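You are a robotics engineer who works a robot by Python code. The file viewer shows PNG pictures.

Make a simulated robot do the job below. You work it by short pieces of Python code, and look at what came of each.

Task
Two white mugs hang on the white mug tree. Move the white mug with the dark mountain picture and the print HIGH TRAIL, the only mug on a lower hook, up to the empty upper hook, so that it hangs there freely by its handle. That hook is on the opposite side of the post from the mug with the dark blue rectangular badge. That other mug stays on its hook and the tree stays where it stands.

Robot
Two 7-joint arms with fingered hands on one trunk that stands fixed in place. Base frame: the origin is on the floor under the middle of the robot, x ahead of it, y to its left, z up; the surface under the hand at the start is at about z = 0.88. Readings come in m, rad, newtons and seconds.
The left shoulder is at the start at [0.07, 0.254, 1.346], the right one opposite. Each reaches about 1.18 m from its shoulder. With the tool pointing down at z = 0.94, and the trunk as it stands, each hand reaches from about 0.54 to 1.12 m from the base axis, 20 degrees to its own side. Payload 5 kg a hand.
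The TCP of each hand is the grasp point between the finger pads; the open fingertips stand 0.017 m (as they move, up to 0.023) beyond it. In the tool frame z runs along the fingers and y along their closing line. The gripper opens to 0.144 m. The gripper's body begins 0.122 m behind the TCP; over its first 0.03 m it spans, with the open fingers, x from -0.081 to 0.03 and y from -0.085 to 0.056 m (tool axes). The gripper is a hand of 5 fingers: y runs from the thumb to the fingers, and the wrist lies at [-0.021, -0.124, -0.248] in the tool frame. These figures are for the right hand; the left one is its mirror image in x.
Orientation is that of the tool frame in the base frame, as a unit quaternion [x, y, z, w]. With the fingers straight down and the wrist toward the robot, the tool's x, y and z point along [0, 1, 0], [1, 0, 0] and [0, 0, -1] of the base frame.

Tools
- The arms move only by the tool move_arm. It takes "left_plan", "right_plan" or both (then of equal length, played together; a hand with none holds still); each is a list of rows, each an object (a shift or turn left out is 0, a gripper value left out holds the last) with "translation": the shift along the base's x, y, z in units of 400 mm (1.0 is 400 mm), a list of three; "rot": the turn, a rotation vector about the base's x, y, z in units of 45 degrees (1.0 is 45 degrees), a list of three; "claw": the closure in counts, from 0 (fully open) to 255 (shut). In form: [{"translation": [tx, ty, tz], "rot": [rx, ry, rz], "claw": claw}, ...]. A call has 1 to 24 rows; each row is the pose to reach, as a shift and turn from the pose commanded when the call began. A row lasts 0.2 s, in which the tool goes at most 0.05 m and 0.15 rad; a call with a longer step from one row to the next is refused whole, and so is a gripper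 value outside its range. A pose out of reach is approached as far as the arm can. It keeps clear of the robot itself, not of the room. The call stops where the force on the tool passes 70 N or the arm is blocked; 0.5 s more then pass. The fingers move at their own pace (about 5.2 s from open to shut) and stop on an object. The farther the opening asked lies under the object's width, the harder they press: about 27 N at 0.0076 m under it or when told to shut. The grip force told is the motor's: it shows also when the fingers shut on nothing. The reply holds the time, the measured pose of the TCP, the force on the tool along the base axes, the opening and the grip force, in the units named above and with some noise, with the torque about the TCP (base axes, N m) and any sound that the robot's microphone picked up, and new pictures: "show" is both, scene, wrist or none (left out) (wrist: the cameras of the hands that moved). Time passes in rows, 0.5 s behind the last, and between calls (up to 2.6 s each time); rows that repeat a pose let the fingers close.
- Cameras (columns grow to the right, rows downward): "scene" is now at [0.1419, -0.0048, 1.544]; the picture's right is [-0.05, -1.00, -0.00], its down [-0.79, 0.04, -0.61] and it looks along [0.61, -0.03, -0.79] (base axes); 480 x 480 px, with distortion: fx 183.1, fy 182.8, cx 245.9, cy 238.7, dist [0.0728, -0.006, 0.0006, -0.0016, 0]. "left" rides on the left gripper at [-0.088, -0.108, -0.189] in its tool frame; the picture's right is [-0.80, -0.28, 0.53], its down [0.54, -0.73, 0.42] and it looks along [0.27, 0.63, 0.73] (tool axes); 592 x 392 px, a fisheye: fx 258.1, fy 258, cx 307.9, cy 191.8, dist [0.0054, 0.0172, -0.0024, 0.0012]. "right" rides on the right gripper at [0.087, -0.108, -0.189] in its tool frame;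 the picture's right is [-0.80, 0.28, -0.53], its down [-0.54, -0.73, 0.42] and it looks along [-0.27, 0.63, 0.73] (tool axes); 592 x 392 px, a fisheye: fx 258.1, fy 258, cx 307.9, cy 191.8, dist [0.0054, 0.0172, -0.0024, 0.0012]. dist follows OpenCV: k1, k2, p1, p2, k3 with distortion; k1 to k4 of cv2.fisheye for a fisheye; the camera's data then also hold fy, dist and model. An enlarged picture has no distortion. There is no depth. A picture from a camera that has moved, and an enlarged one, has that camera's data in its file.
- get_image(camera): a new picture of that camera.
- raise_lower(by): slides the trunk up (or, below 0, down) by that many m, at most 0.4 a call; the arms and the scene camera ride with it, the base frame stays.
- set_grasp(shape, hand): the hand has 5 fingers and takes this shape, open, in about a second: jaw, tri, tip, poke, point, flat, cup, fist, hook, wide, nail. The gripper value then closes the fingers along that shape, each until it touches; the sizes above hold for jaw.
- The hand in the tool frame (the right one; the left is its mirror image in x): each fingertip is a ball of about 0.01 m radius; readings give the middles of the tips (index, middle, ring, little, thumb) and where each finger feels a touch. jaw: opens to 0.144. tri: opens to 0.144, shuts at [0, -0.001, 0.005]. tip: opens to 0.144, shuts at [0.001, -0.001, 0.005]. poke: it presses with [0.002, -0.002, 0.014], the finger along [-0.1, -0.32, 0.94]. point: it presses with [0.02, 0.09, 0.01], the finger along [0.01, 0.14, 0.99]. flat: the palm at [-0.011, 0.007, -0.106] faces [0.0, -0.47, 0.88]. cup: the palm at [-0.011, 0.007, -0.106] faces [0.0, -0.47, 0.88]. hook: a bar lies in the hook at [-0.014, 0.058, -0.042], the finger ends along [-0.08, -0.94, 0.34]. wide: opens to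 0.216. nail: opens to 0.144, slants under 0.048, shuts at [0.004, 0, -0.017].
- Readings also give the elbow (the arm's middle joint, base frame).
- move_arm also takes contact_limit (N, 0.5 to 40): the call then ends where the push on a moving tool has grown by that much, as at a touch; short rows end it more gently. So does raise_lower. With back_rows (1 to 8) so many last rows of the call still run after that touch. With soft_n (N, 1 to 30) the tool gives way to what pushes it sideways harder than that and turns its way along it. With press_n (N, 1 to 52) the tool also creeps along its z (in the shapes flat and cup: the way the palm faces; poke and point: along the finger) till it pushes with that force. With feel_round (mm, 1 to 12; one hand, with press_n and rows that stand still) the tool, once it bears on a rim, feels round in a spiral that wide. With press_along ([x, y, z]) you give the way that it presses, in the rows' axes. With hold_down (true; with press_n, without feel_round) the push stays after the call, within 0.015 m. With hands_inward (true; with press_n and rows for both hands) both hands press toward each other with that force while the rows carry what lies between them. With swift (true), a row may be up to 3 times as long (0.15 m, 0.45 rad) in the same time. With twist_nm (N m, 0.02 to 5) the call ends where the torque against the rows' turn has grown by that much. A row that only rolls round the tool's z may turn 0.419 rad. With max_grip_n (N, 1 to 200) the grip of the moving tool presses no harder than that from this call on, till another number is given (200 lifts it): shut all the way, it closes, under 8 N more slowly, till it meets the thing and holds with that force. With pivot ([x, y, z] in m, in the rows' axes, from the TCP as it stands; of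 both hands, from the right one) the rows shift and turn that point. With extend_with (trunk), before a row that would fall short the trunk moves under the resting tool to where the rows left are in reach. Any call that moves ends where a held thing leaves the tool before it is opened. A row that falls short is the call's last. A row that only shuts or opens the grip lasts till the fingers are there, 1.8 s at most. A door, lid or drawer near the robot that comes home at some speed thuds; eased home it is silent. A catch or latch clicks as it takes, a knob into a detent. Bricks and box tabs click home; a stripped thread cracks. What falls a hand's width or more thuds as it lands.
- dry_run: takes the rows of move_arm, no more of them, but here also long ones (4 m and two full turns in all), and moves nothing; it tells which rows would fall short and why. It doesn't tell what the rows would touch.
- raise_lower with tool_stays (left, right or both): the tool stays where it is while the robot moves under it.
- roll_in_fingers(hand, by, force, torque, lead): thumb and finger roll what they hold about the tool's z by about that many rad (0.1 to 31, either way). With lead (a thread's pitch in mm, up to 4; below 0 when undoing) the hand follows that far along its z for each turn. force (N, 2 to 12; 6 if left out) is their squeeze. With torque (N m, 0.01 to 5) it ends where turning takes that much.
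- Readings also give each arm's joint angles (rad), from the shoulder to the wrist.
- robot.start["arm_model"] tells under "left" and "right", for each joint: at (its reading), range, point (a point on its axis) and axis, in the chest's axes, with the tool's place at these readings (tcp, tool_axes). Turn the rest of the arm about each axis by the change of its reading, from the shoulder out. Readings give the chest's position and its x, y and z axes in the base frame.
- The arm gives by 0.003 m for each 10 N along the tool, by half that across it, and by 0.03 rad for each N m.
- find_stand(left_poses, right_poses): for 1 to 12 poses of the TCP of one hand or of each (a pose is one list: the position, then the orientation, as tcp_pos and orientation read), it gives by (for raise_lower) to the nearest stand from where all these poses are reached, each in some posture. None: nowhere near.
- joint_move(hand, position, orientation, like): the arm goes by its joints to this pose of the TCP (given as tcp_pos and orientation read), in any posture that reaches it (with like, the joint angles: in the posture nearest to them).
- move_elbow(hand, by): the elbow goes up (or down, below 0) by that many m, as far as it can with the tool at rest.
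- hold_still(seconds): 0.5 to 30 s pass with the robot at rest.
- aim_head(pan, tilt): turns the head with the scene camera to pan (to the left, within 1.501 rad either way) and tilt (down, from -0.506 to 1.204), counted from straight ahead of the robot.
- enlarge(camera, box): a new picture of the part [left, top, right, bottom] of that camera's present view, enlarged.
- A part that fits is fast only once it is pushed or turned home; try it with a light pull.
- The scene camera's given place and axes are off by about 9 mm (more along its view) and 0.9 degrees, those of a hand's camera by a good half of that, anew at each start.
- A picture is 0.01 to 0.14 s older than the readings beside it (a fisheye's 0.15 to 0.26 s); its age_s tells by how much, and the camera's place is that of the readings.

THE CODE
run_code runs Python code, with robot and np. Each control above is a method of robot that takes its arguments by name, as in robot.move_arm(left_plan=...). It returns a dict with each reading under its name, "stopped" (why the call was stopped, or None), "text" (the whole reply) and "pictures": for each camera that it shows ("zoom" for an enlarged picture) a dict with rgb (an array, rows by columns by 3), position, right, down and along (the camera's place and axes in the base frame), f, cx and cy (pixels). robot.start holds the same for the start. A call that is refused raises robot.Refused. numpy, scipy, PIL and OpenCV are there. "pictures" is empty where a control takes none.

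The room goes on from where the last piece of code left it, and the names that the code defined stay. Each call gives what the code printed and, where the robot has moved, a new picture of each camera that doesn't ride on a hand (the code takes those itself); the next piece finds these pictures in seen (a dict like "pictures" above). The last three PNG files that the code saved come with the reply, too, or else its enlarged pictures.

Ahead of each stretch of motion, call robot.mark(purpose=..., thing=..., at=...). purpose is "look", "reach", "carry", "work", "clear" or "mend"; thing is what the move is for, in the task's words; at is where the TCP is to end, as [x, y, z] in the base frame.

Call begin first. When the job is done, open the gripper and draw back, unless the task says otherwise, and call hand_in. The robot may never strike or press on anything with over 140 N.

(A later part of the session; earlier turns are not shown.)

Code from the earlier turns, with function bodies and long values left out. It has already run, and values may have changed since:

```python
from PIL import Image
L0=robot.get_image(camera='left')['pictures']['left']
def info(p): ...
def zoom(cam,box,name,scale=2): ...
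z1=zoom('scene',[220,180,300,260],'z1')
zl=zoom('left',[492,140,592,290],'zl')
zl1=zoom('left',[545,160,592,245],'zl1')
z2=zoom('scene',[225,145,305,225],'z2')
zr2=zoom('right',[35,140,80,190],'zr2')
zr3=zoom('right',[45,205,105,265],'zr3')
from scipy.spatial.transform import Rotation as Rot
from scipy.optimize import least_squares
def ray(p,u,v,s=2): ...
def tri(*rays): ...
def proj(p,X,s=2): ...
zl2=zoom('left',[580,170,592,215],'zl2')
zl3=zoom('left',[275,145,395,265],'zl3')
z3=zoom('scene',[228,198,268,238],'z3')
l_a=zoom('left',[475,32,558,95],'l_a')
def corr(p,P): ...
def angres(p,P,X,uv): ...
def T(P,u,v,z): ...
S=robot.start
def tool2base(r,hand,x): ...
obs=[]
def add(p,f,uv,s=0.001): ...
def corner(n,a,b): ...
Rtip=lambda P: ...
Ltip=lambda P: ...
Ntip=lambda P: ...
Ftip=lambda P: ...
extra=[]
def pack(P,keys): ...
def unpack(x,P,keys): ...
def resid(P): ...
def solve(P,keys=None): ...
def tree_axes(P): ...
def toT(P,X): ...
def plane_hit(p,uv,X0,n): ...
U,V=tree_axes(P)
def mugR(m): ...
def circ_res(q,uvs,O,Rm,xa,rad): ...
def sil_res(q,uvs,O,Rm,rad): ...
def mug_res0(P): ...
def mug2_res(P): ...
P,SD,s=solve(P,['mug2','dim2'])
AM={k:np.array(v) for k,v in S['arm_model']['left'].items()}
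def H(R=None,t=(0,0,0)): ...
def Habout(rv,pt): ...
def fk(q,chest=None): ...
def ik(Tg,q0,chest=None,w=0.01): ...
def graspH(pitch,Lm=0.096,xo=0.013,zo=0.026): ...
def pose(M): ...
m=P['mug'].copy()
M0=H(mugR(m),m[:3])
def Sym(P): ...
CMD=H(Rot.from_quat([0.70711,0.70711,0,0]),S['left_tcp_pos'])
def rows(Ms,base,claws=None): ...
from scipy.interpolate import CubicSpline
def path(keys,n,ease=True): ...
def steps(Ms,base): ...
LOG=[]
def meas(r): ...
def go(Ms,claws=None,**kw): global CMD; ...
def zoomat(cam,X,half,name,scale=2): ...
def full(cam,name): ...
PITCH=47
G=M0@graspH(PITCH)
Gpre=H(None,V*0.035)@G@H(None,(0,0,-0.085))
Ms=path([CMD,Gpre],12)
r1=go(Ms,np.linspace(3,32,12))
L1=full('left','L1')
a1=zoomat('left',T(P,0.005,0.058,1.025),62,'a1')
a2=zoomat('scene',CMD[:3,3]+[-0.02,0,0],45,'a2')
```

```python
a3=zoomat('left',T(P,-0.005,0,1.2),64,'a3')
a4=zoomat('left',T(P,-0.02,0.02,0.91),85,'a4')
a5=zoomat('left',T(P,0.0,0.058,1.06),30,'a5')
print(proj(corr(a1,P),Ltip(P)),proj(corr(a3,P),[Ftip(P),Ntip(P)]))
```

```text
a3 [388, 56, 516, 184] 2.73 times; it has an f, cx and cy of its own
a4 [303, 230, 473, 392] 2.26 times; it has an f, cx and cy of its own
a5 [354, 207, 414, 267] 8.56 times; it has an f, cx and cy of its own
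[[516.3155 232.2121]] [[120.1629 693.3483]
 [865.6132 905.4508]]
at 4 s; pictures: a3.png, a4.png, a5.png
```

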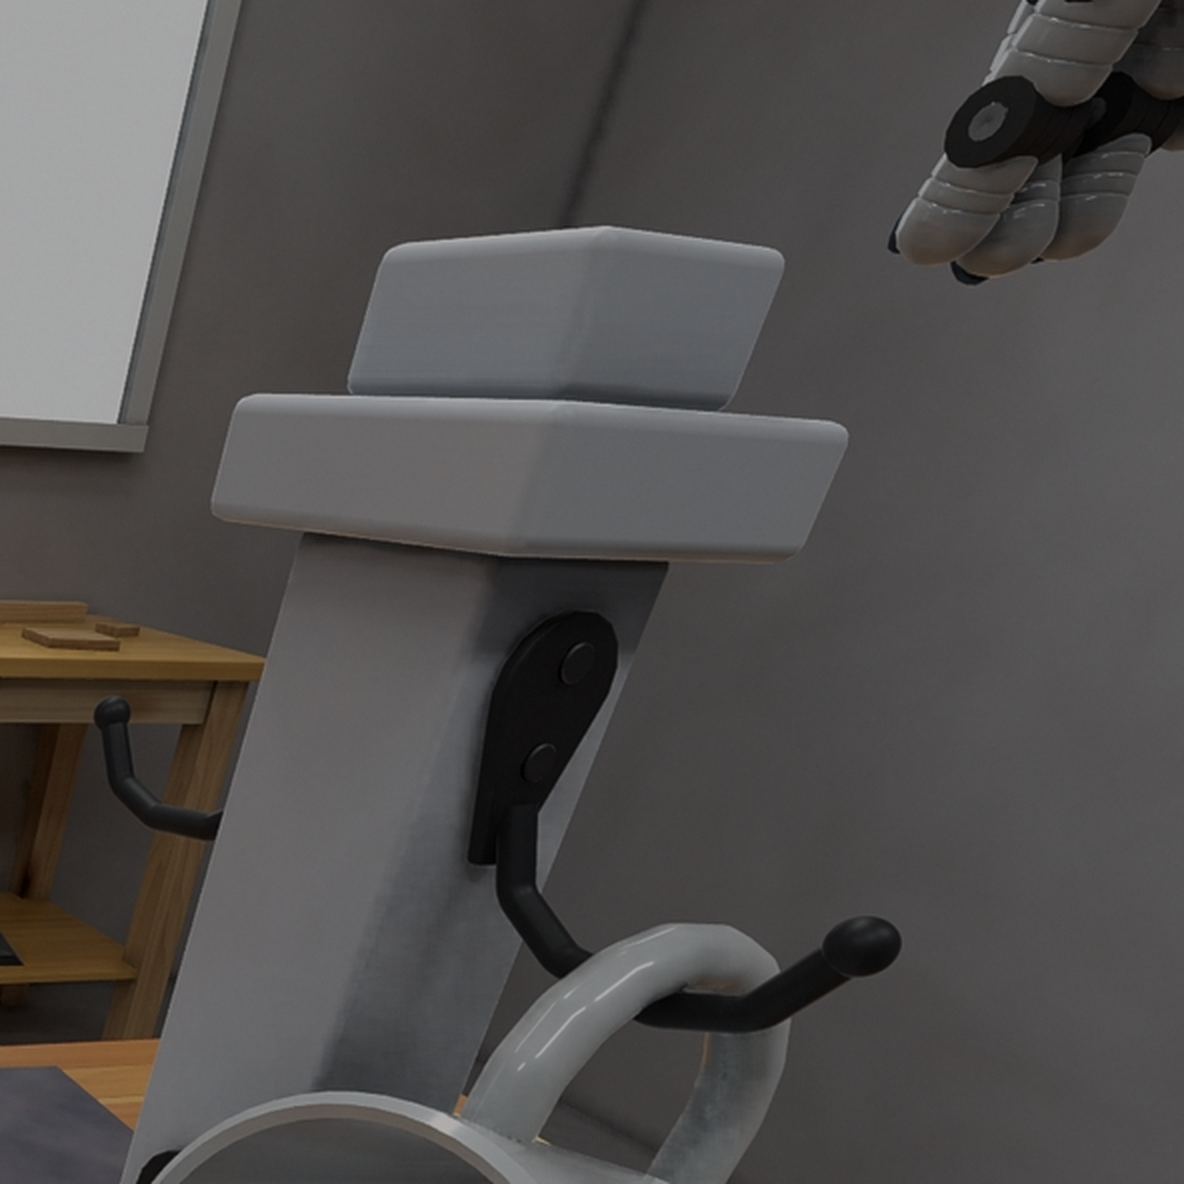

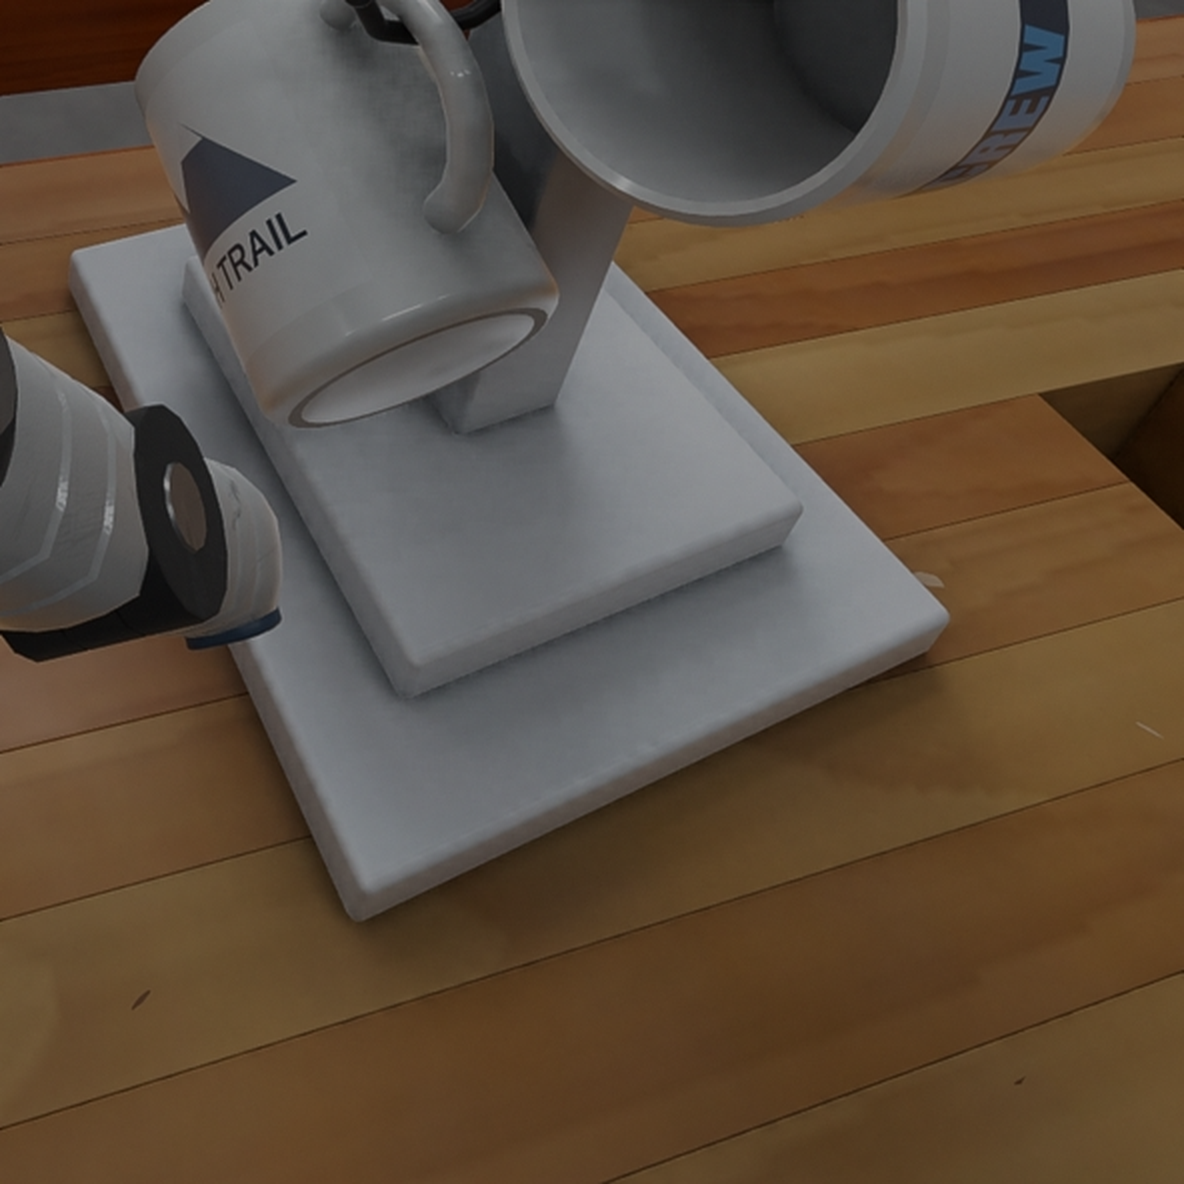

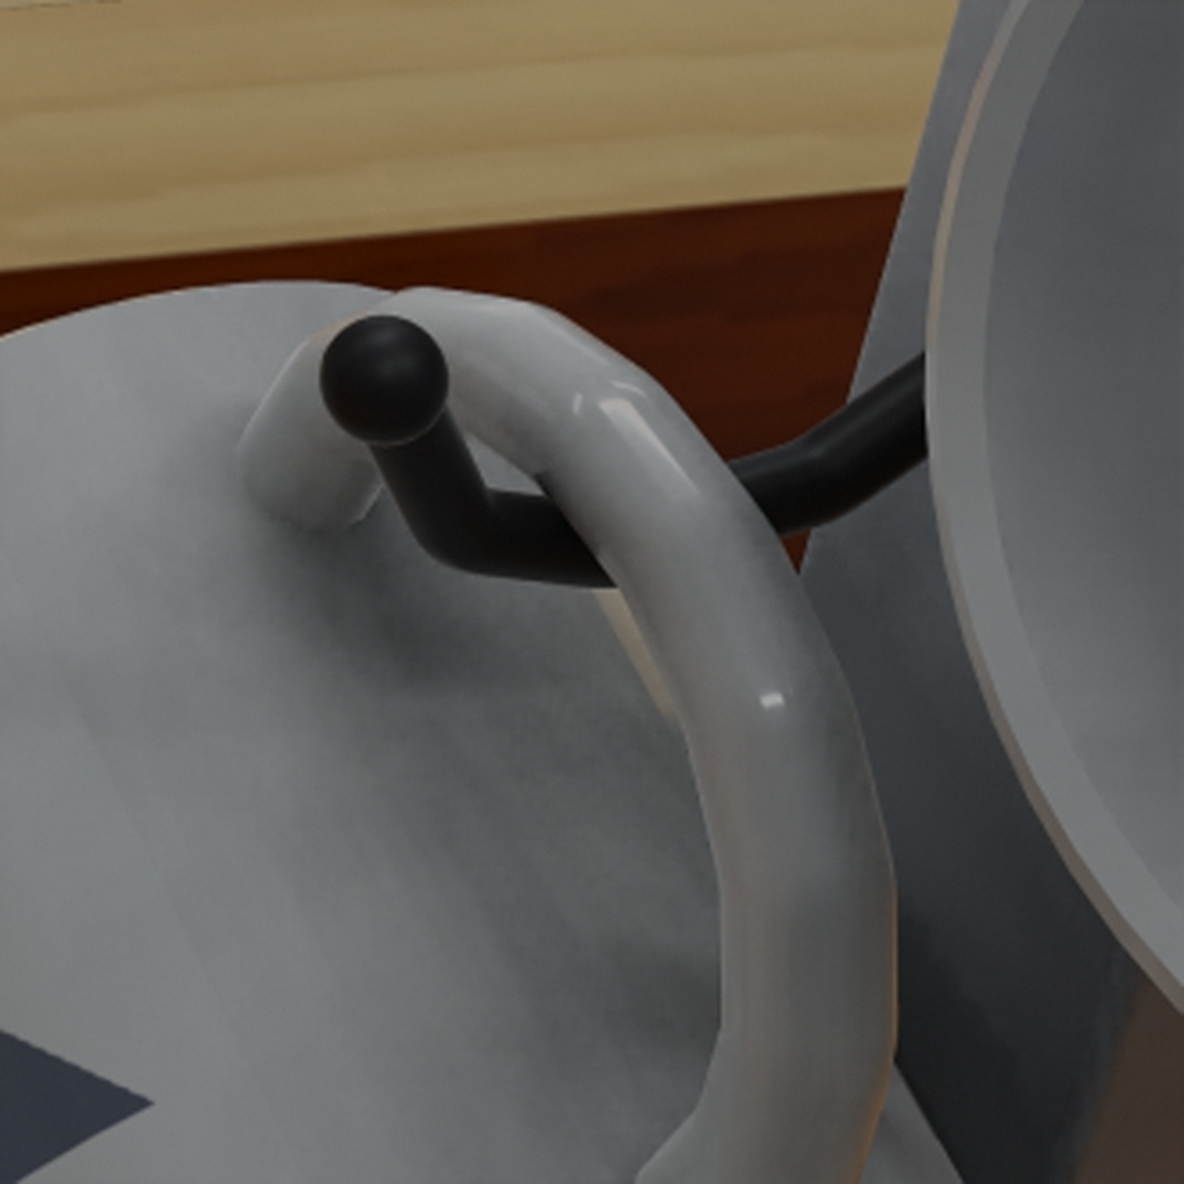

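```python
for p in [L1,a1,a3,a4,a5]: print(p['position'],p['along'],p['right']);p['stop']='st1'
print(a2['position'],a2['along'])
for p in [L0,zl,zl1,zl2,zl3,l_a]: p['stop']='st0'
def corr(p,P):
    e=P['cam_'+p['cam']]
    if p.get('stop') in P: e=e+P[p['stop']]
    M=np.stack([p['right'],p['down'],p['along']],1)
    M2=M@Rot.from_rotvec(e[3:]).as_matrix()
    q=dict(p);q['position']=np.array(p['position'])+M@e[:3]
    q['right'],q['down'],q['along']=M2.T
    return q
P['st0']=np.zeros(6);P['st1']=np.zeros(6)
def stop_prior(P): return np.concatenate([P[k]/np.array([.001]*3+[.002]*3) for k in P if k.startswith('st')])
add(a5,Ltip,(384,380));add(a3,Ftip,(113,713));add(a3,Ntip,(861,946))
add(a4,corner('b1',-1,-1),(946,615),.0015);add(a4,corner('b1',-1,1),(366,892),.002);add(a4,corner('b1',1,1),(75,253),.002)
add(a4,corner('b2',-1,-1),(801,507),.0015);add(a4,corner('b2',-1,1),(415,663),.002)
add(a3,corner('cap1',-1,-1),(844,428),.003);add(a3,corner('cap1',-1,1),(560,406),.004);add(a3,corner('cap1',1,1),(243,399),.003)
add(a3,corner('cap2',-1,-1),(781,254),.003);add(a3,corner('cap2',-1,1),(605,231),.004);add(a3,corner('cap2',1,1),(392,250),.003)
add(a1,lambda P:np.r_[P['f_gNL'],P['zt'][0]+.001],(503,87))
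P['f_scr1']=T(P,-0.021,0,1.2127);P['f_scr2']=T(P,-0.021,0,1.1975)
add(z2,lambda P:P['f_scr1'],(464,390));add(a3,lambda P:P['f_scr1'],(578,663));add(z2,lambda P:P['f_scr2'],(461,441));add(a3,lambda P:P['f_scr2'],(540,763))
# print features on the mug: (axial, angle from handle toward +y)
def mugpt(P,k): return np.array([P[k][0],P['dim'][0]*np.sin(P[k][1]),P['dim'][0]*np.cos(P[k][1])])
def onmug(k,mk='mug'): return lambda P:P[mk][:3]+mugR(P[mk]).apply(mugpt(P,k))
P['m_c']=np.array([0.04,0.8]);P['m_L']=np.array([0.03,0.8]);P['m_s']=np.array([0.065,1.3]);P['m_s2']=np.array([0.065,1.5])
add(z3,onmug('m_c'),(250,507));add(zl1,onmug('m_c'),(992,764));add(a1,onmug('m_c'),(392,608))
add(z3,onmug('m_L'),(246,584));add(zl1,onmug('m_L'),(1069,861));add(a1,onmug('m_L'),(410,702))
add(zl1,onmug('m_s'),(546,678));add(a1,onmug('m_s'),(226,533))
add(zl1,onmug('m_s2'),(435,699));add(a1,onmug('m_s2'),(188,575))
add(a3,lambda P:tool2base(r1,'right',np.array(r1['right_fingertips'][0])),(942,222),.005)
lt1=np.array(r1['left_fingertips'])
add(a2,lambda P:tool2base(r1,'left',lt1[0]),(494,243),.004);add(a2,lambda P:tool2base(r1,'left',lt1[4]),(523,660),.004)
def mug_res1(P):
    m=P['mug'];O=m[:3];Rm=mugR(m);R,Lm,Ri,Rf=P['dim'];q=corr(a1,P)
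    r=[circ_res(q,[(110,418),(150,363),(220,302),(300,259),(380,234),(450,227)],O,Rm,Lm-0.0007,R),
       circ_res(q,[(377,1025),(420,975),(520,913),(640,864),(750,836),(820,836),(800,884),(690,940),(560,1001),(450,1037)],O,Rm,0,Rf),
       sil_res(q,[(130,515),(195,685),(260,845),(310,970),(745,608),(800,703),(835,765)],O,Rm,R)]
    return np.concatenate(r)/0.0015
P['hd']=np.array([0.050,0.032,0.028,0.8,0.0055])
tt=np.linspace(0.0,np.pi,181)
def handle_pts(P):
    c,a,b,pw,rt=P['hd']
    return np.stack([c+a*np.cos(tt),0*tt,P['dim'][0]-0.001+b*np.abs(np.sin(tt))**pw],1)
def tube_res(q,uvs,C,rad):
    out=[]
    for uv in uvs:
        o,d=ray(q,*uv);W=C-o;D=np.linalg.norm(np.cross(W,d),axis=1);i=np.argmin(D)
        out.append((D[i]-rad)/np.linalg.norm(W[i]))
    return np.array(out)
def hd_res(P):
    m=P['mug'];C=m[:3]+mugR(m).apply(handle_pts(P));rt=P['hd'][4]
    r=[tube_res(corr(a5,P),[(270,385),(420,287),(540,304),(640,370),(730,468),(800,575),(852,695),(893,880),(896,1040),(862,1170),(500,450),(580,530),(640,630),(690,740),(720,880),(720,1030),(690,1115)],C,rt)/0.0015,
       tube_res(corr(zl2,P),[(620,324),(810,284),(1100,282),(760,477),(870,458),(1080,465)],C,rt)/0.001,
       tube_res(corr(zl,P),[(1080,132),(1130,141),(1175,156),(1080,153),(1130,165)],C,rt)/0.0015,
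       tube_res(corr(z3,P),[(395,184),(420,197),(389,300),(400,380),(408,460),(406,540)],C,rt)/0.001]
    return np.concatenate(r)
extra[:]=[stop_prior,mug_res0,mug_res1,hd_res]
keys=[k for k in P if k not in('mug2','dim2')]
P,SD,s=solve(P,keys)
for k in keys:
    if not k.startswith('f_'): print(k,P[k],SD[k])
print(np.round(s.fun[:2*len(obs)].reshape(-1,2),1).tolist())
print(np.round(mug_res0(P),1),np.round(mug_res1(P),1),np.round(hd_res(P),1))
U,V=tree_axes(P)
m=P['mug'];print(toT(P,m[:3]),toT(P,m[:3]+mugR(m).apply([P['dim'][1],0,0])))
for uv in [(774,425),(759,560),(658,667),(468,770),(290,820)]: print('far',toT(P,plane_hit(zr2,uv,T(P,0,0,1),V)))
for uv in [(113,713),(121,783),(152,814),(208,826),(861,946),(752,1013),(570,965),(516,893),(518,806)]: print('a3',toT(P,plane_hit(a3,uv,T(P,0,0,1),V)))
for uv in [(384,380),(465,530),(810,482)]: print('left',toT(P,plane_hit(a5,uv,T(P,0,0,1),U)))
```

```text
[0.4455 0.133  1.2423] [ 0.8572 -0.2137 -0.4686] [-0.2166 -0.975   0.0484]
[0.4455 0.133  1.2423] [ 0.8572 -0.2137 -0.4686] [-0.2166 -0.975   0.0484]
[0.4455 0.133  1.2423] [ 0.8572 -0.2137 -0.4686] [-0.2166 -0.975   0.0484]
[0.4455 0.133  1.2423] [ 0.8572 -0.2137 -0.4686] [-0.2166 -0.975   0.0484]
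[0.4455 0.133  1.2423] [ 0.8572 -0.2137 -0.4686] [-0.2166 -0.975   0.0484]
[ 0.1399 -0.0056  1.5449] [ 0.61   -0.0308 -0.7918]
cam_scene [ 0.0013 -0.0068  0.0102  0.0048 -0.0216  0.0058] [0.0017 0.0016 0.0023 0.0013 0.0016 0.0019]
cam_left [-0.0006 -0.0004  0.0124 -0.0011  0.0053 -0.0003] [0.0016 0.0014 0.0019 0.0018 0.0023 0.0021]
cam_right [-0.0024  0.      0.01   -0.0039 -0.0065 -0.0003] [0.0019 0.0014 0.0018 0.0016 0.0016 0.0019]
tree [ 0.6638 -0.0717  0.1157] [0.0019 0.0011 0.0029]
b1 [0.0965 0.8975] [0.0005 0.0024]
b2 [0.0666 0.9167] [0.0004 0.0023]
hook [0.0743 1.0802 1.183 ] [0.0004 0.0017 0.0015]
zt [0.8799] [0.0024]
cap1 [0.0287 1.2432] [0.0003 0.0014]
cap2 [0.0176 1.2643] [0.0004 0.0014]
mug [ 0.6224 -0.0161  0.9857  0.1014 -0.3371  0.045 ] [0.0019 0.0011 0.002  0.0038 0.0036 0.0057]
dim [0.0408 0.0963 0.0364 0.0344] [0.0002 0.0005 0.0004 0.0003]
st0 [-0.0007  0.0008 -0.0001  0.0003 -0.0002  0.0013] [0.001  0.001  0.0009 0.0016 0.0016 0.0017]
st1 [ 0.0006 -0.0008  0.0005 -0.0004  0.001  -0.0013] [0.0009 0.001  0.0009 0.0016 0.0017 0.0016]
m_c [0.041  0.7215] [0.0004 0.0087]
m_L [0.0286 0.7987] [0.0004 0.009 ]
m_s [0.0639 1.2136] [0.0005 0.0113]
m_s2 [0.0638 1.5207] [0.0005 0.0149]
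hd [0.0507 0.0289 0.0322 0.778  0.0049] [0.0004 0.0004 0.0006 0.0533 0.0001]
[[0.4, 0.1], [-0.3, -0.1], [-0.2, 0.3], [-0.0, 0.2], [-0.1, -0.3], [-0.2, 0.2], [0.2, 0.1], [0.2, 0.6], [0.3, -0.9], [-0.1, -0.1], [0.0, 0.0], [-0.3, -0.4], [0.1, 0.9], [0.5, -0.1], [0.2, 0.2], [-0.3, 0.2], [0.1, 0.0], [0.2, -0.9], [0.3, -0.4], [-0.5, 0.4], [0.2, 0.8], [-0.0, -0.1], [0.0, -0.3], [-0.0, 0.0], [-0.2, -0.3], [-0.2, 0.4], [-0.5, -0.1], [0.2, 0.3], [-1.0, 0.4], [0.3, -0.6], [0.0, -0.0], [0.6, 0.1], [-0.4, -0.7], [0.1, -0.9], [-0.4, -0.2], [0.1, 0.1], [-0.1, -0.1], [-0.3, -0.2], [-0.1, -0.7], [0.5, 0.1], [-0.3, -0.6], [0.2, -0.9], [-0.0, 0.4], [-0.2, -0.5], [-1.2, -0.2], [0.0, -0.3], [-0.5, 0.3], [0.2, 0.1], [-0.4, -1.2], [-0.2, 0.1], [-0.2, -0.3], [0.3, 0.3], [-0.5, -0.0], [-0.0, 0.4], [0.3, -0.2], [0.3, 0.0], [-0.5, -0.1], [-0.3, 0.2], [0.1, 0.3], [-0.5, 0.4], [-0.1, 0.3], [0.7, 0.1], [0.5, 0.1], [0.1, 0.3], [0.3, -0.4], [0.2, 0.6], [0.0, 0.1], [0.2, 1.2], [0.8, -0.2], [-0.1, 0.4], [0.3, 0.2], [-0.3, -0.3], [-0.3, -0.3], [0.3, 0.1], [-0.1, -0.2], [-0.2, -0.2], [0.3, 0.1], [-0.4, -0.2], [-0.1, -0.2], [0.0, 0.1], [-0.1, -0.2], [0.0, 0.1], [0.6, 0.1], [-0.6, -0.0], [0.2, 0.1], [0.7, -0.0], [-0.6, -0.2], [0.2, 0.2], [-0.4, -0.1], [0.3, 0.1], [-0.2, 0.3], [0.1, -0.2], [0.3, -0.5], [0.3, 0.3], [-0.1, 1.4]]
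[-0.5  3.2  0.5  0.8  0.8  0.   0.8  0.1  0.5 -0.1  1.2  1.7  0.6  0.1
 -2.3 -2.4 -1.6  1.7 -0.3 -1.4 -1.4  0.5  0.5 -0.1 -1.  -1.1 -0.4  0.2
  1.5  0.8  0.7 -0.1  1.5  1.  -0.   0.8 -0.4 -0.1  0.4 -0.3 -0.2 -0.6
 -0.5 -0.3  1.4 -2.6 -1.  -0.2 -0.1  0.1  0.3 -0.2  0.4 -0.3  0.5  0.
 -0.3] [-0.3  0.9 -0.4 -0.9 -0.7  0.1  0.5  0.1 -1.1 -0.9 -0.1  0.5 -0.6  1.5
  0.2 -1.1  0.6  0.6 -0.6 -1.1 -0.6 -0.5 -0.6] [ 0.3  0.2 -0.  -0.3 -0.2  0.2  0.2 -0.3  0.   0.3 -0.2  0.1  0.4 -0.
  0.4  0.1 -0.  -0.5  0.9  0.1  0.7 -0.2  0.2 -0.8 -0.2  0.1 -0.4 -1.9
 -0.1 -0.3 -0.2 -0.1 -0.3  0.3]
[-0.0347  0.06    0.9857] [0.0562 0.0587 1.0175]
far [0.0743 0.     1.1833]
far [0.0661 0.     1.1694]
far [ 0.0541 -0.      1.1651]
far [0.0383 0.     1.168 ]
far [ 0.0276 -0.      1.1751]
a3 [ 0.0742 -0.      1.1832]
a3 [0.0667 0.     1.1698]
a3 [ 0.0554 -0.      1.1659]
a3 [0.0394 0.     1.1677]
a3 [-0.0744  0.      1.1829]
a3 [-0.0662  0.      1.17  ]
a3 [-0.0398  0.      1.1673]
a3 [-0.0272  0.      1.175 ]
a3 [-0.0222 -0.      1.1878]
left [0.     0.0743 1.0801]
left [-0.      0.0655  1.0667]
left [-0.      0.0385  1.065 ]
at 4 s; pictures: none, as the robot has not moved
```

```python
def resid(P):
    r=[angres(p,P,f(P),uv)/s for p,f,uv,s in obs]
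    r.append(P['cam_scene']/np.array([.005,.005,.012,.011,.011,.011]))
    for c in ['cam_left','cam_right']: r.append(P[c]/np.array([.003,.003,.008,.006,.006,.006]))
    r.append((P['zt']-0.88)/0.004)
    for f in extra: r.append(np.atleast_1d(f(P)))
    return np.concatenate(r)
P,SD,s=solve(P,keys)
for k in ['cam_scene','cam_left','cam_right','tree','hook','zt','mug','dim','hd']: print(k,P[k],SD[k])
U,V=tree_axes(P)
m=P['mug'].copy();m[5]=0
M0=H(mugR(m),m[:3])
G=M0@graspH(PITCH,Lm=P['dim'][1]-0.002,xo=0.014,zo=0.023)
CMD=meas(r1)
Ms=path([CMD,G@H(None,(0,0,-0.04)),G],10);print(G[:3,3],steps(Ms,CMD))
for M in Ms[4:]:
    print(np.round((np.linalg.inv(M0)@M@np.c_[lt1,np.ones(5)].T).T[[0,1,2,4],:3],3).tolist())
robot.mark(purpose='reach',thing='white mug with the print HIGH TRAIL',at=G[:3,3].tolist())
r2=go(Ms,32)
L2=full('left','L2')
b1=zoomat('left',T(P,0.005,0.065,1.015),90,'b1')
b2=zoomat('scene',CMD[:3,3]+[-0.02,0,0],30,'b2')
```

```text
cam_scene [ 0.0012 -0.0075  0.0119  0.0048 -0.0216  0.0058] [0.0017 0.0016 0.0022 0.0013 0.0017 0.002 ]
cam_left [-0.0008 -0.0007  0.0142 -0.0012  0.0056 -0.0003] [0.0016 0.0013 0.0018 0.0018 0.0023 0.0022]
cam_right [-0.0024 -0.0007  0.0118 -0.0039 -0.0068 -0.0004] [0.0019 0.0014 0.0017 0.0016 0.0016 0.0019]
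tree [ 0.6652 -0.0717  0.1156] [0.0018 0.0011 0.0029]
hook [0.0743 1.0793 1.1821] [0.0003 0.0016 0.0013]
zt [0.8791] [0.0022]
mug [ 0.6238 -0.016   0.9848  0.1014 -0.3369  0.0449] [0.0018 0.0011 0.0018 0.0039 0.0036 0.0058]
dim [0.0408 0.0963 0.0364 0.0344] [0.0002 0.0004 0.0005 0.0003]
hd [0.0507 0.0289 0.0322 0.7782 0.0049] [0.0004 0.0003 0.0006 0.0532 0.0001]
[ 0.6589 -0.007   1.0252] (np.float64(0.015982495929870045), 0.0008699527405276702)
[[0.118, 0.041, 0.071], [0.119, 0.057, 0.055], [0.12, 0.077, 0.042], [-0.027, 0.045, 0.065]]
[[0.119, 0.028, 0.061], [0.12, 0.045, 0.045], [0.121, 0.065, 0.032], [-0.026, 0.033, 0.056]]
[[0.119, 0.017, 0.051], [0.12, 0.034, 0.035], [0.121, 0.054, 0.022], [-0.026, 0.022, 0.045]]
[[0.119, 0.008, 0.041], [0.12, 0.025, 0.025], [0.121, 0.045, 0.012], [-0.026, 0.013, 0.036]]
[[0.119, 0.001, 0.034], [0.12, 0.018, 0.017], [0.121, 0.038, 0.005], [-0.026, 0.006, 0.028]]
[[0.119, -0.003, 0.029], [0.12, 0.014, 0.012], [0.121, 0.034, -0.0], [-0.026, 0.002, 0.023]]
time: 6.1
left_tcp_pos: [0.6579, -0.0075, 1.0237]
left_orientation: [0.661, 0.641, -0.127, 0.37]
left_wrist_force: [-0.1, -0.3, 0.2]
left_wrist_torque: [0.02, 0.02, 0.0]
left_finger_gap: 0.1254
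left_grip_force: 0.1
left_shape: jaw
left_fingertips: [[-0.0076, 0.072, 0.004], [0.0157, 0.0729, 0.0047], [0.0389, 0.0738, 0.0001], [0.0599, 0.0722, -0.0222], [-0.0005, -0.0734, 0.005]]
left_joint angles: [0.162, 0.297, -0.438, 2.251, 0.25, -1.03, 0.908]
left_elbow: [0.1731, 0.38, 0.9071]
left joints allow a turn about the tool's z of: [0.873, -0.873]
trunk travel left (down, up): [-0.443, 0.497]
chest position: [0.0057, -0.0006, 1.3456]
chest axes: [[1.0, 0.0, -0.0047], [0.0, 1.0, 0.0015], [0.0047, -0.0015, 1.0]]
head pan, tilt: [-0.051, 0.909]
stopped None err [-0.001  -0.0005 -0.0015] [0.0036 0.0051 0.0003]
b1 [215, 165, 395, 345] 2.77 times; it has an f, cx and cy of its own
b2 [213, 191, 273, 251] 8.02 times; it has an f, cx and cy of its own
at 6 s; pictures: scene, L2.png, b1.png, b2.png
```

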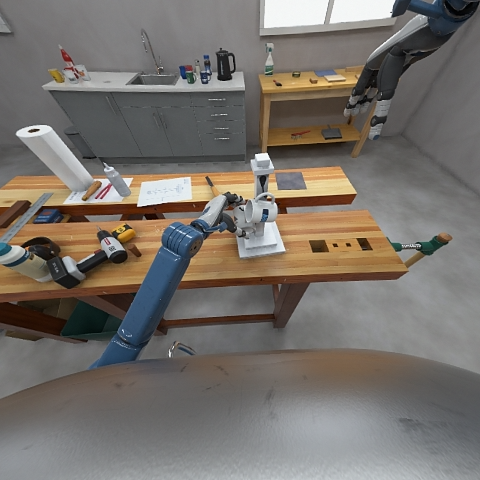

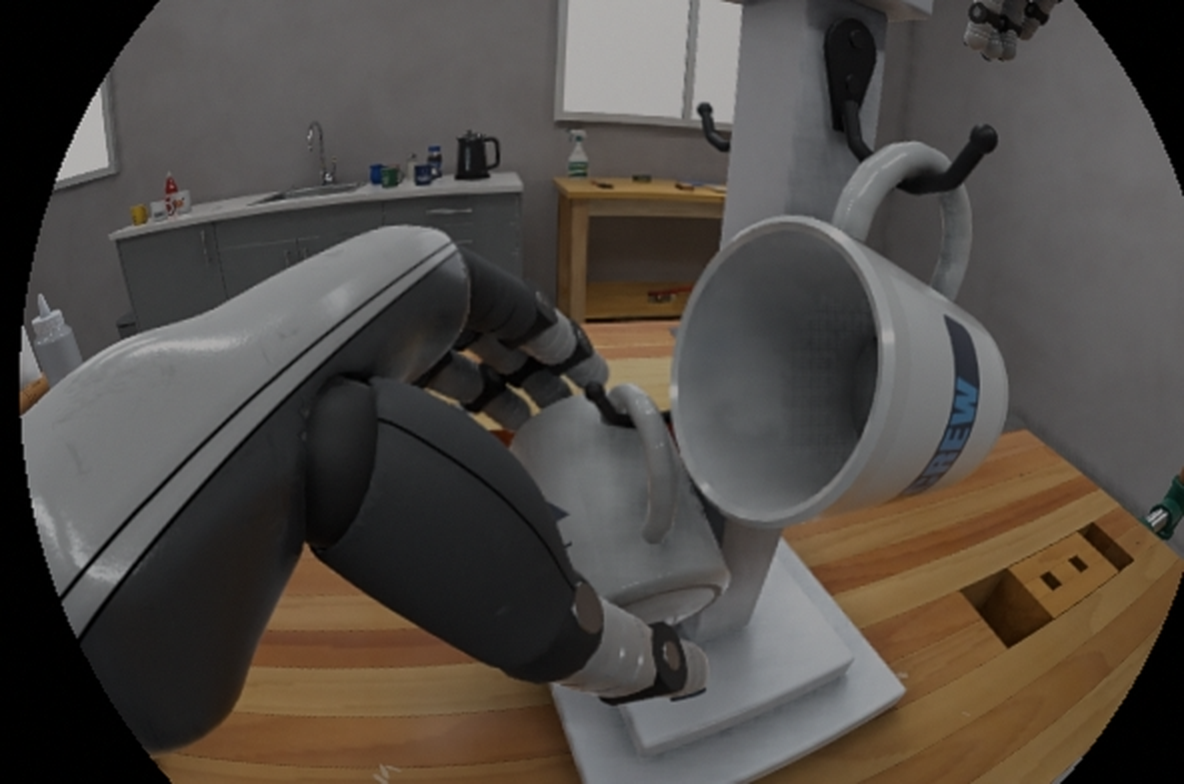

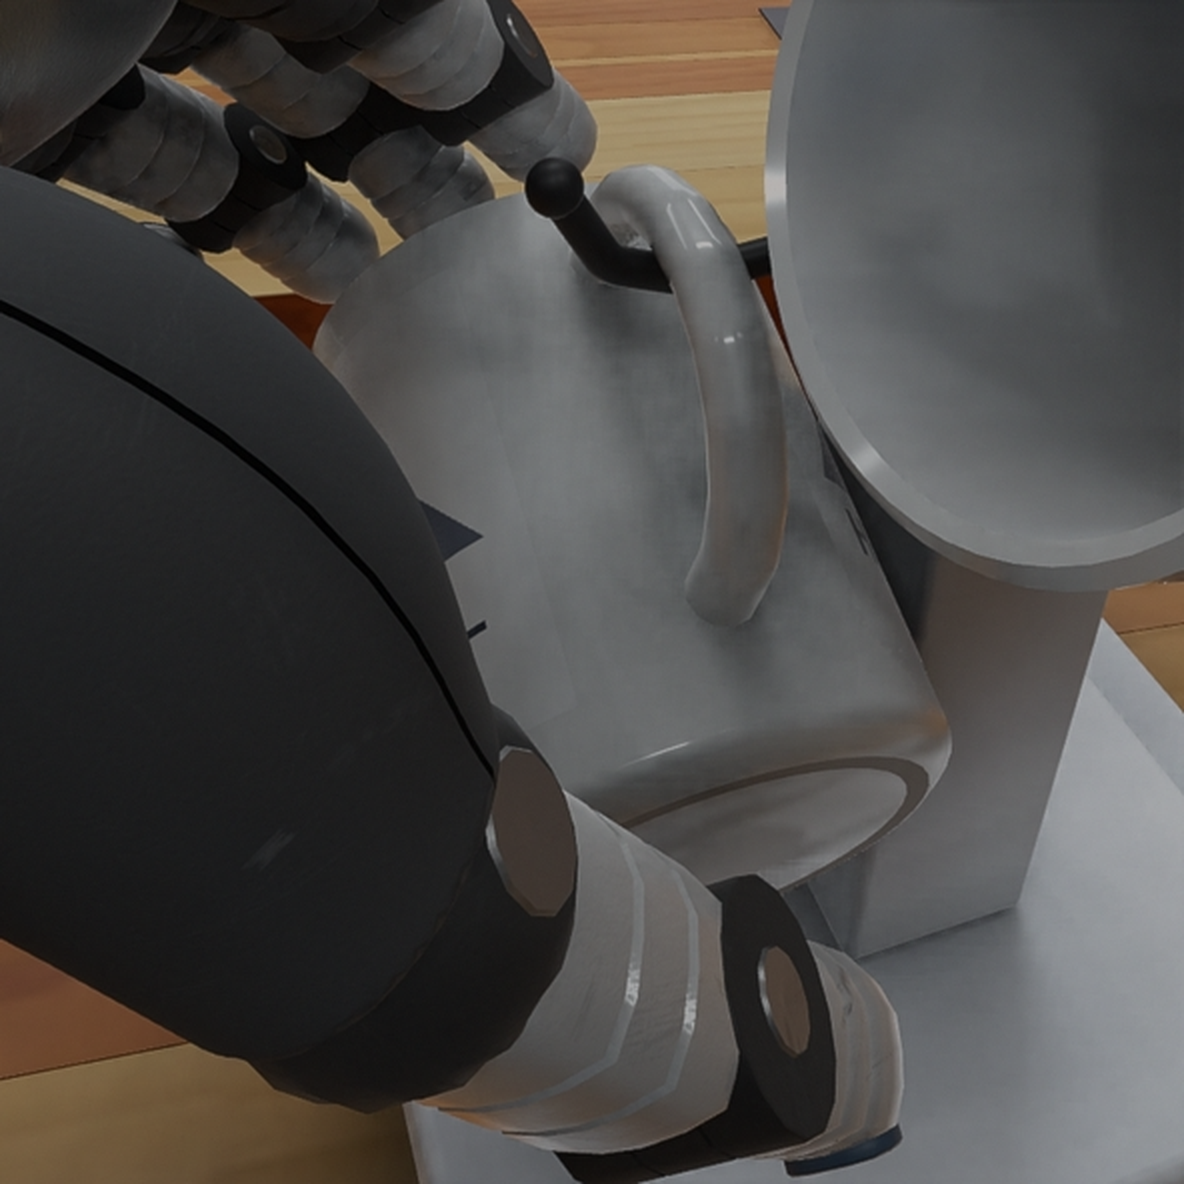

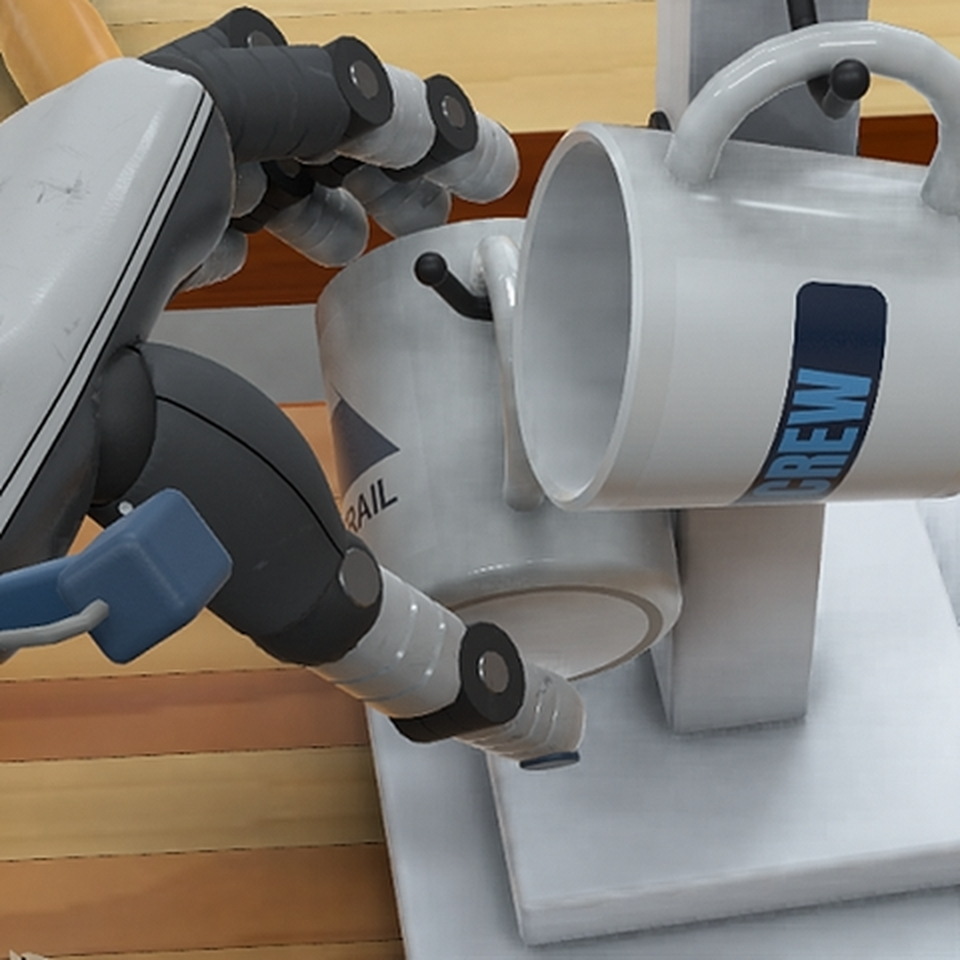

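```python
for p in [L2,b1]: p['stop']='st2'
P['st2']=np.zeros(6)
print(proj(corr(b1,P),[Ltip(P),onmug('m_c')(P),onmug('m_L')(P)]),proj(corr(L2,P),[Ftip(P),Ntip(P)]))
add(b1,Ltip,(554,187));add(b1,onmug('m_c'),(484,537));add(b1,onmug('m_L'),(487,628))
add(L2,Ftip,(704,110),.003);add(L2,Ntip,(983,139),.003);add(b1,lambda P:np.r_[P['f_gFL'],P['zt'][0]+.001],(758,9))
def mug_res2(P):
    m=P['mug'];O=m[:3];Rm=mugR(m);R,Lm,Ri,Rf=P['dim'];q=corr(b1,P)
    C=O+Rm.apply(handle_pts(P))
    r=[circ_res(q,[(320,327),(360,275),(420,230),(490,199)],O,Rm,Lm-0.0007,R),
       circ_res(q,[(640,817),(720,784),(800,763),(880,756),(928,782),(905,822),(850,857)],O,Rm,0,Rf),
       sil_res(q,[(775,330),(880,565),(920,652),(942,705)],O,Rm,R),
       tube_res(q,[(640,165),(710,207),(750,275),(778,370),(787,470),(778,570),(680,305),(700,400),(707,490)],C,P['hd'][4])]
    return np.concatenate(r)/0.002
extra[:]=[stop_prior,mug_res0,mug_res1,hd_res,mug_res2]
keys=[k for k in P if k not in('mug2','dim2')]
P,SD,s=solve(P,keys)
for k in ['cam_scene','cam_left','cam_right','tree','hook','zt','mug','dim','hd','st2']: print(k,P[k],SD[k])
print(np.round(mug_res2(P),1))
U,V=tree_axes(P)
Ti=np.linalg.inv(meas(r2))
def intool(X,r): return (np.linalg.inv(meas(r))@np.r_[X,1])[:3]
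for n,ua,ub in [('thumb ip',(784,1000),(493,671)),('thumb mcp',(533,831),(359,576)),('index dip',(522,38),(456,110))]:
    X,e=tri(ray(corr(b1,P),*ua),ray(corr(b2,P),*ub));print(n,intool(X,r2),np.round(e,4))
Mm=H(mugR(P['mug']),P['mug'][:3])
print(Ti@Mm)
print(np.round((np.linalg.inv(Mm)@meas(r2)@np.c_[lt1,np.ones(5)].T).T[:,:3],4))
```

```text
[[568.5862 189.637 ]
 [495.0984 538.1274]
 [498.2812 631.0255]] [[709.6276 110.3476]
 [990.0433 140.5901]]
cam_scene [ 0.0019 -0.0072  0.0127  0.0055 -0.0224  0.005 ] [0.0017 0.0016 0.0022 0.0013 0.0016 0.0018]
cam_left [ 0.0001 -0.0008  0.0137 -0.0014  0.0051 -0.    ] [0.0014 0.0013 0.0018 0.0016 0.0022 0.0021]
cam_right [-0.0027 -0.0007  0.0124 -0.0029 -0.0072 -0.0006] [0.0018 0.0014 0.0017 0.0016 0.0016 0.0019]
tree [ 0.6657 -0.0716  0.117 ] [0.0018 0.0011 0.0028]
hook [0.0743 1.0796 1.1814] [0.0003 0.0015 0.0013]
zt [0.8794] [0.0021]
mug [ 0.6238 -0.0162  0.9848  0.1019 -0.3378  0.0466] [0.0018 0.0011 0.0018 0.0037 0.0034 0.0048]
dim [0.0408 0.0965 0.0364 0.0347] [0.0002 0.0004 0.0004 0.0003]
hd [0.0509 0.029  0.0319 0.7977 0.005 ] [0.0003 0.0003 0.0006 0.0488 0.0001]
st2 [ 0.0008 -0.0003 -0.0014 -0.0001  0.0013  0.0012] [0.0008 0.0007 0.0009 0.0015 0.0016 0.0019]
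[-0.6 -0.3 -0.8 -1.   0.8 -0.2 -0.2  0.3 -0.7 -2.2 -1.5  0.3  0.1  0.4
 -0.1  0.7  0.   0.8  0.6 -0.2  1.3 -0.7  0.8  0.6]
thumb ip [-0.0153 -0.0735 -0.0278] [0.0003 0.0003]
thumb mcp [-0.0206 -0.0625 -0.0748] [0.0003 0.0003]
index dip [-0.0207  0.0747 -0.017 ] [0.0003 0.0003]
[[-0.0027  0.7015 -0.7126  0.0134]
 [ 1.     -0.0018 -0.0056 -0.0455]
 [-0.0052 -0.7126 -0.7015  0.0223]
 [ 0.      0.      0.      1.    ]]
[[ 0.1177 -0.002   0.0271]
 [ 0.1185  0.0139  0.01  ]
 [ 0.1194  0.0334 -0.0033]
 [ 0.1178  0.0641 -0.0026]
 [-0.0277  0.0026  0.0222]]
at 6 s; pictures: none, as the robot has not moved
```

```python
r3=go([CMD,CMD],255,max_grip_n=24)
c1=zoomat('left',T(P,0.005,0.065,1.015),90,'c1')
c2=zoomat('scene',CMD[:3,3]+[-0.02,0,0],30,'c2')
```

```text
time: 9.9
left_tcp_pos: [0.6605, -0.0078, 1.0249]
left_orientation: [0.661, 0.641, -0.127, 0.37]
left_wrist_force: [0.2, -0.5, -1.0]
left_mean force: [0.43, 0.2, 0.01]
left_wrist_torque: [0.05, 0.02, -0.01]
left_finger_gap: 0.0741
left_grip_force: 24.2
left_shape: jaw
left_fingertips: [[-0.008, 0.0501, 0.0047], [0.0148, 0.0344, 0.0051], [0.0387, 0.0516, -0.0002], [0.0598, 0.0402, -0.0174], [0.0002, -0.054, 0.0044]]
left_touch: [[-0.0121, 0.0495, -0.0048], [0.0147, 0.0473, -0.0172], [0.0425, 0.0463, -0.0046], -, [0.0003, -0.0475, 0.0042]]
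left_joint angles: [0.162, 0.297, -0.438, 2.251, 0.251, -1.031, 0.908]
left_elbow: [0.1728, 0.3766, 0.904]
left joints allow a turn about the tool's z of: [0.873, -0.873]
trunk travel left (down, up): [-0.443, 0.497]
chest position: [0.006, -0.0006, 1.3456]
chest axes: [[1.0, 0.0, -0.005], [0.0, 1.0, 0.0014], [0.005, -0.0014, 1.0]]
head pan, tilt: [-0.051, 0.909]
stopped None err [ 0.0016 -0.0008 -0.0003] [0.0036 0.0051 0.0003]
c1 [216, 165, 396, 345] 2.77 times; it has an f, cx and cy of its own
c2 [213, 191, 273, 251] 8.02 times; it has an f, cx and cy of its own
at 10 s; pictures: scene, c1.png, c2.png
```

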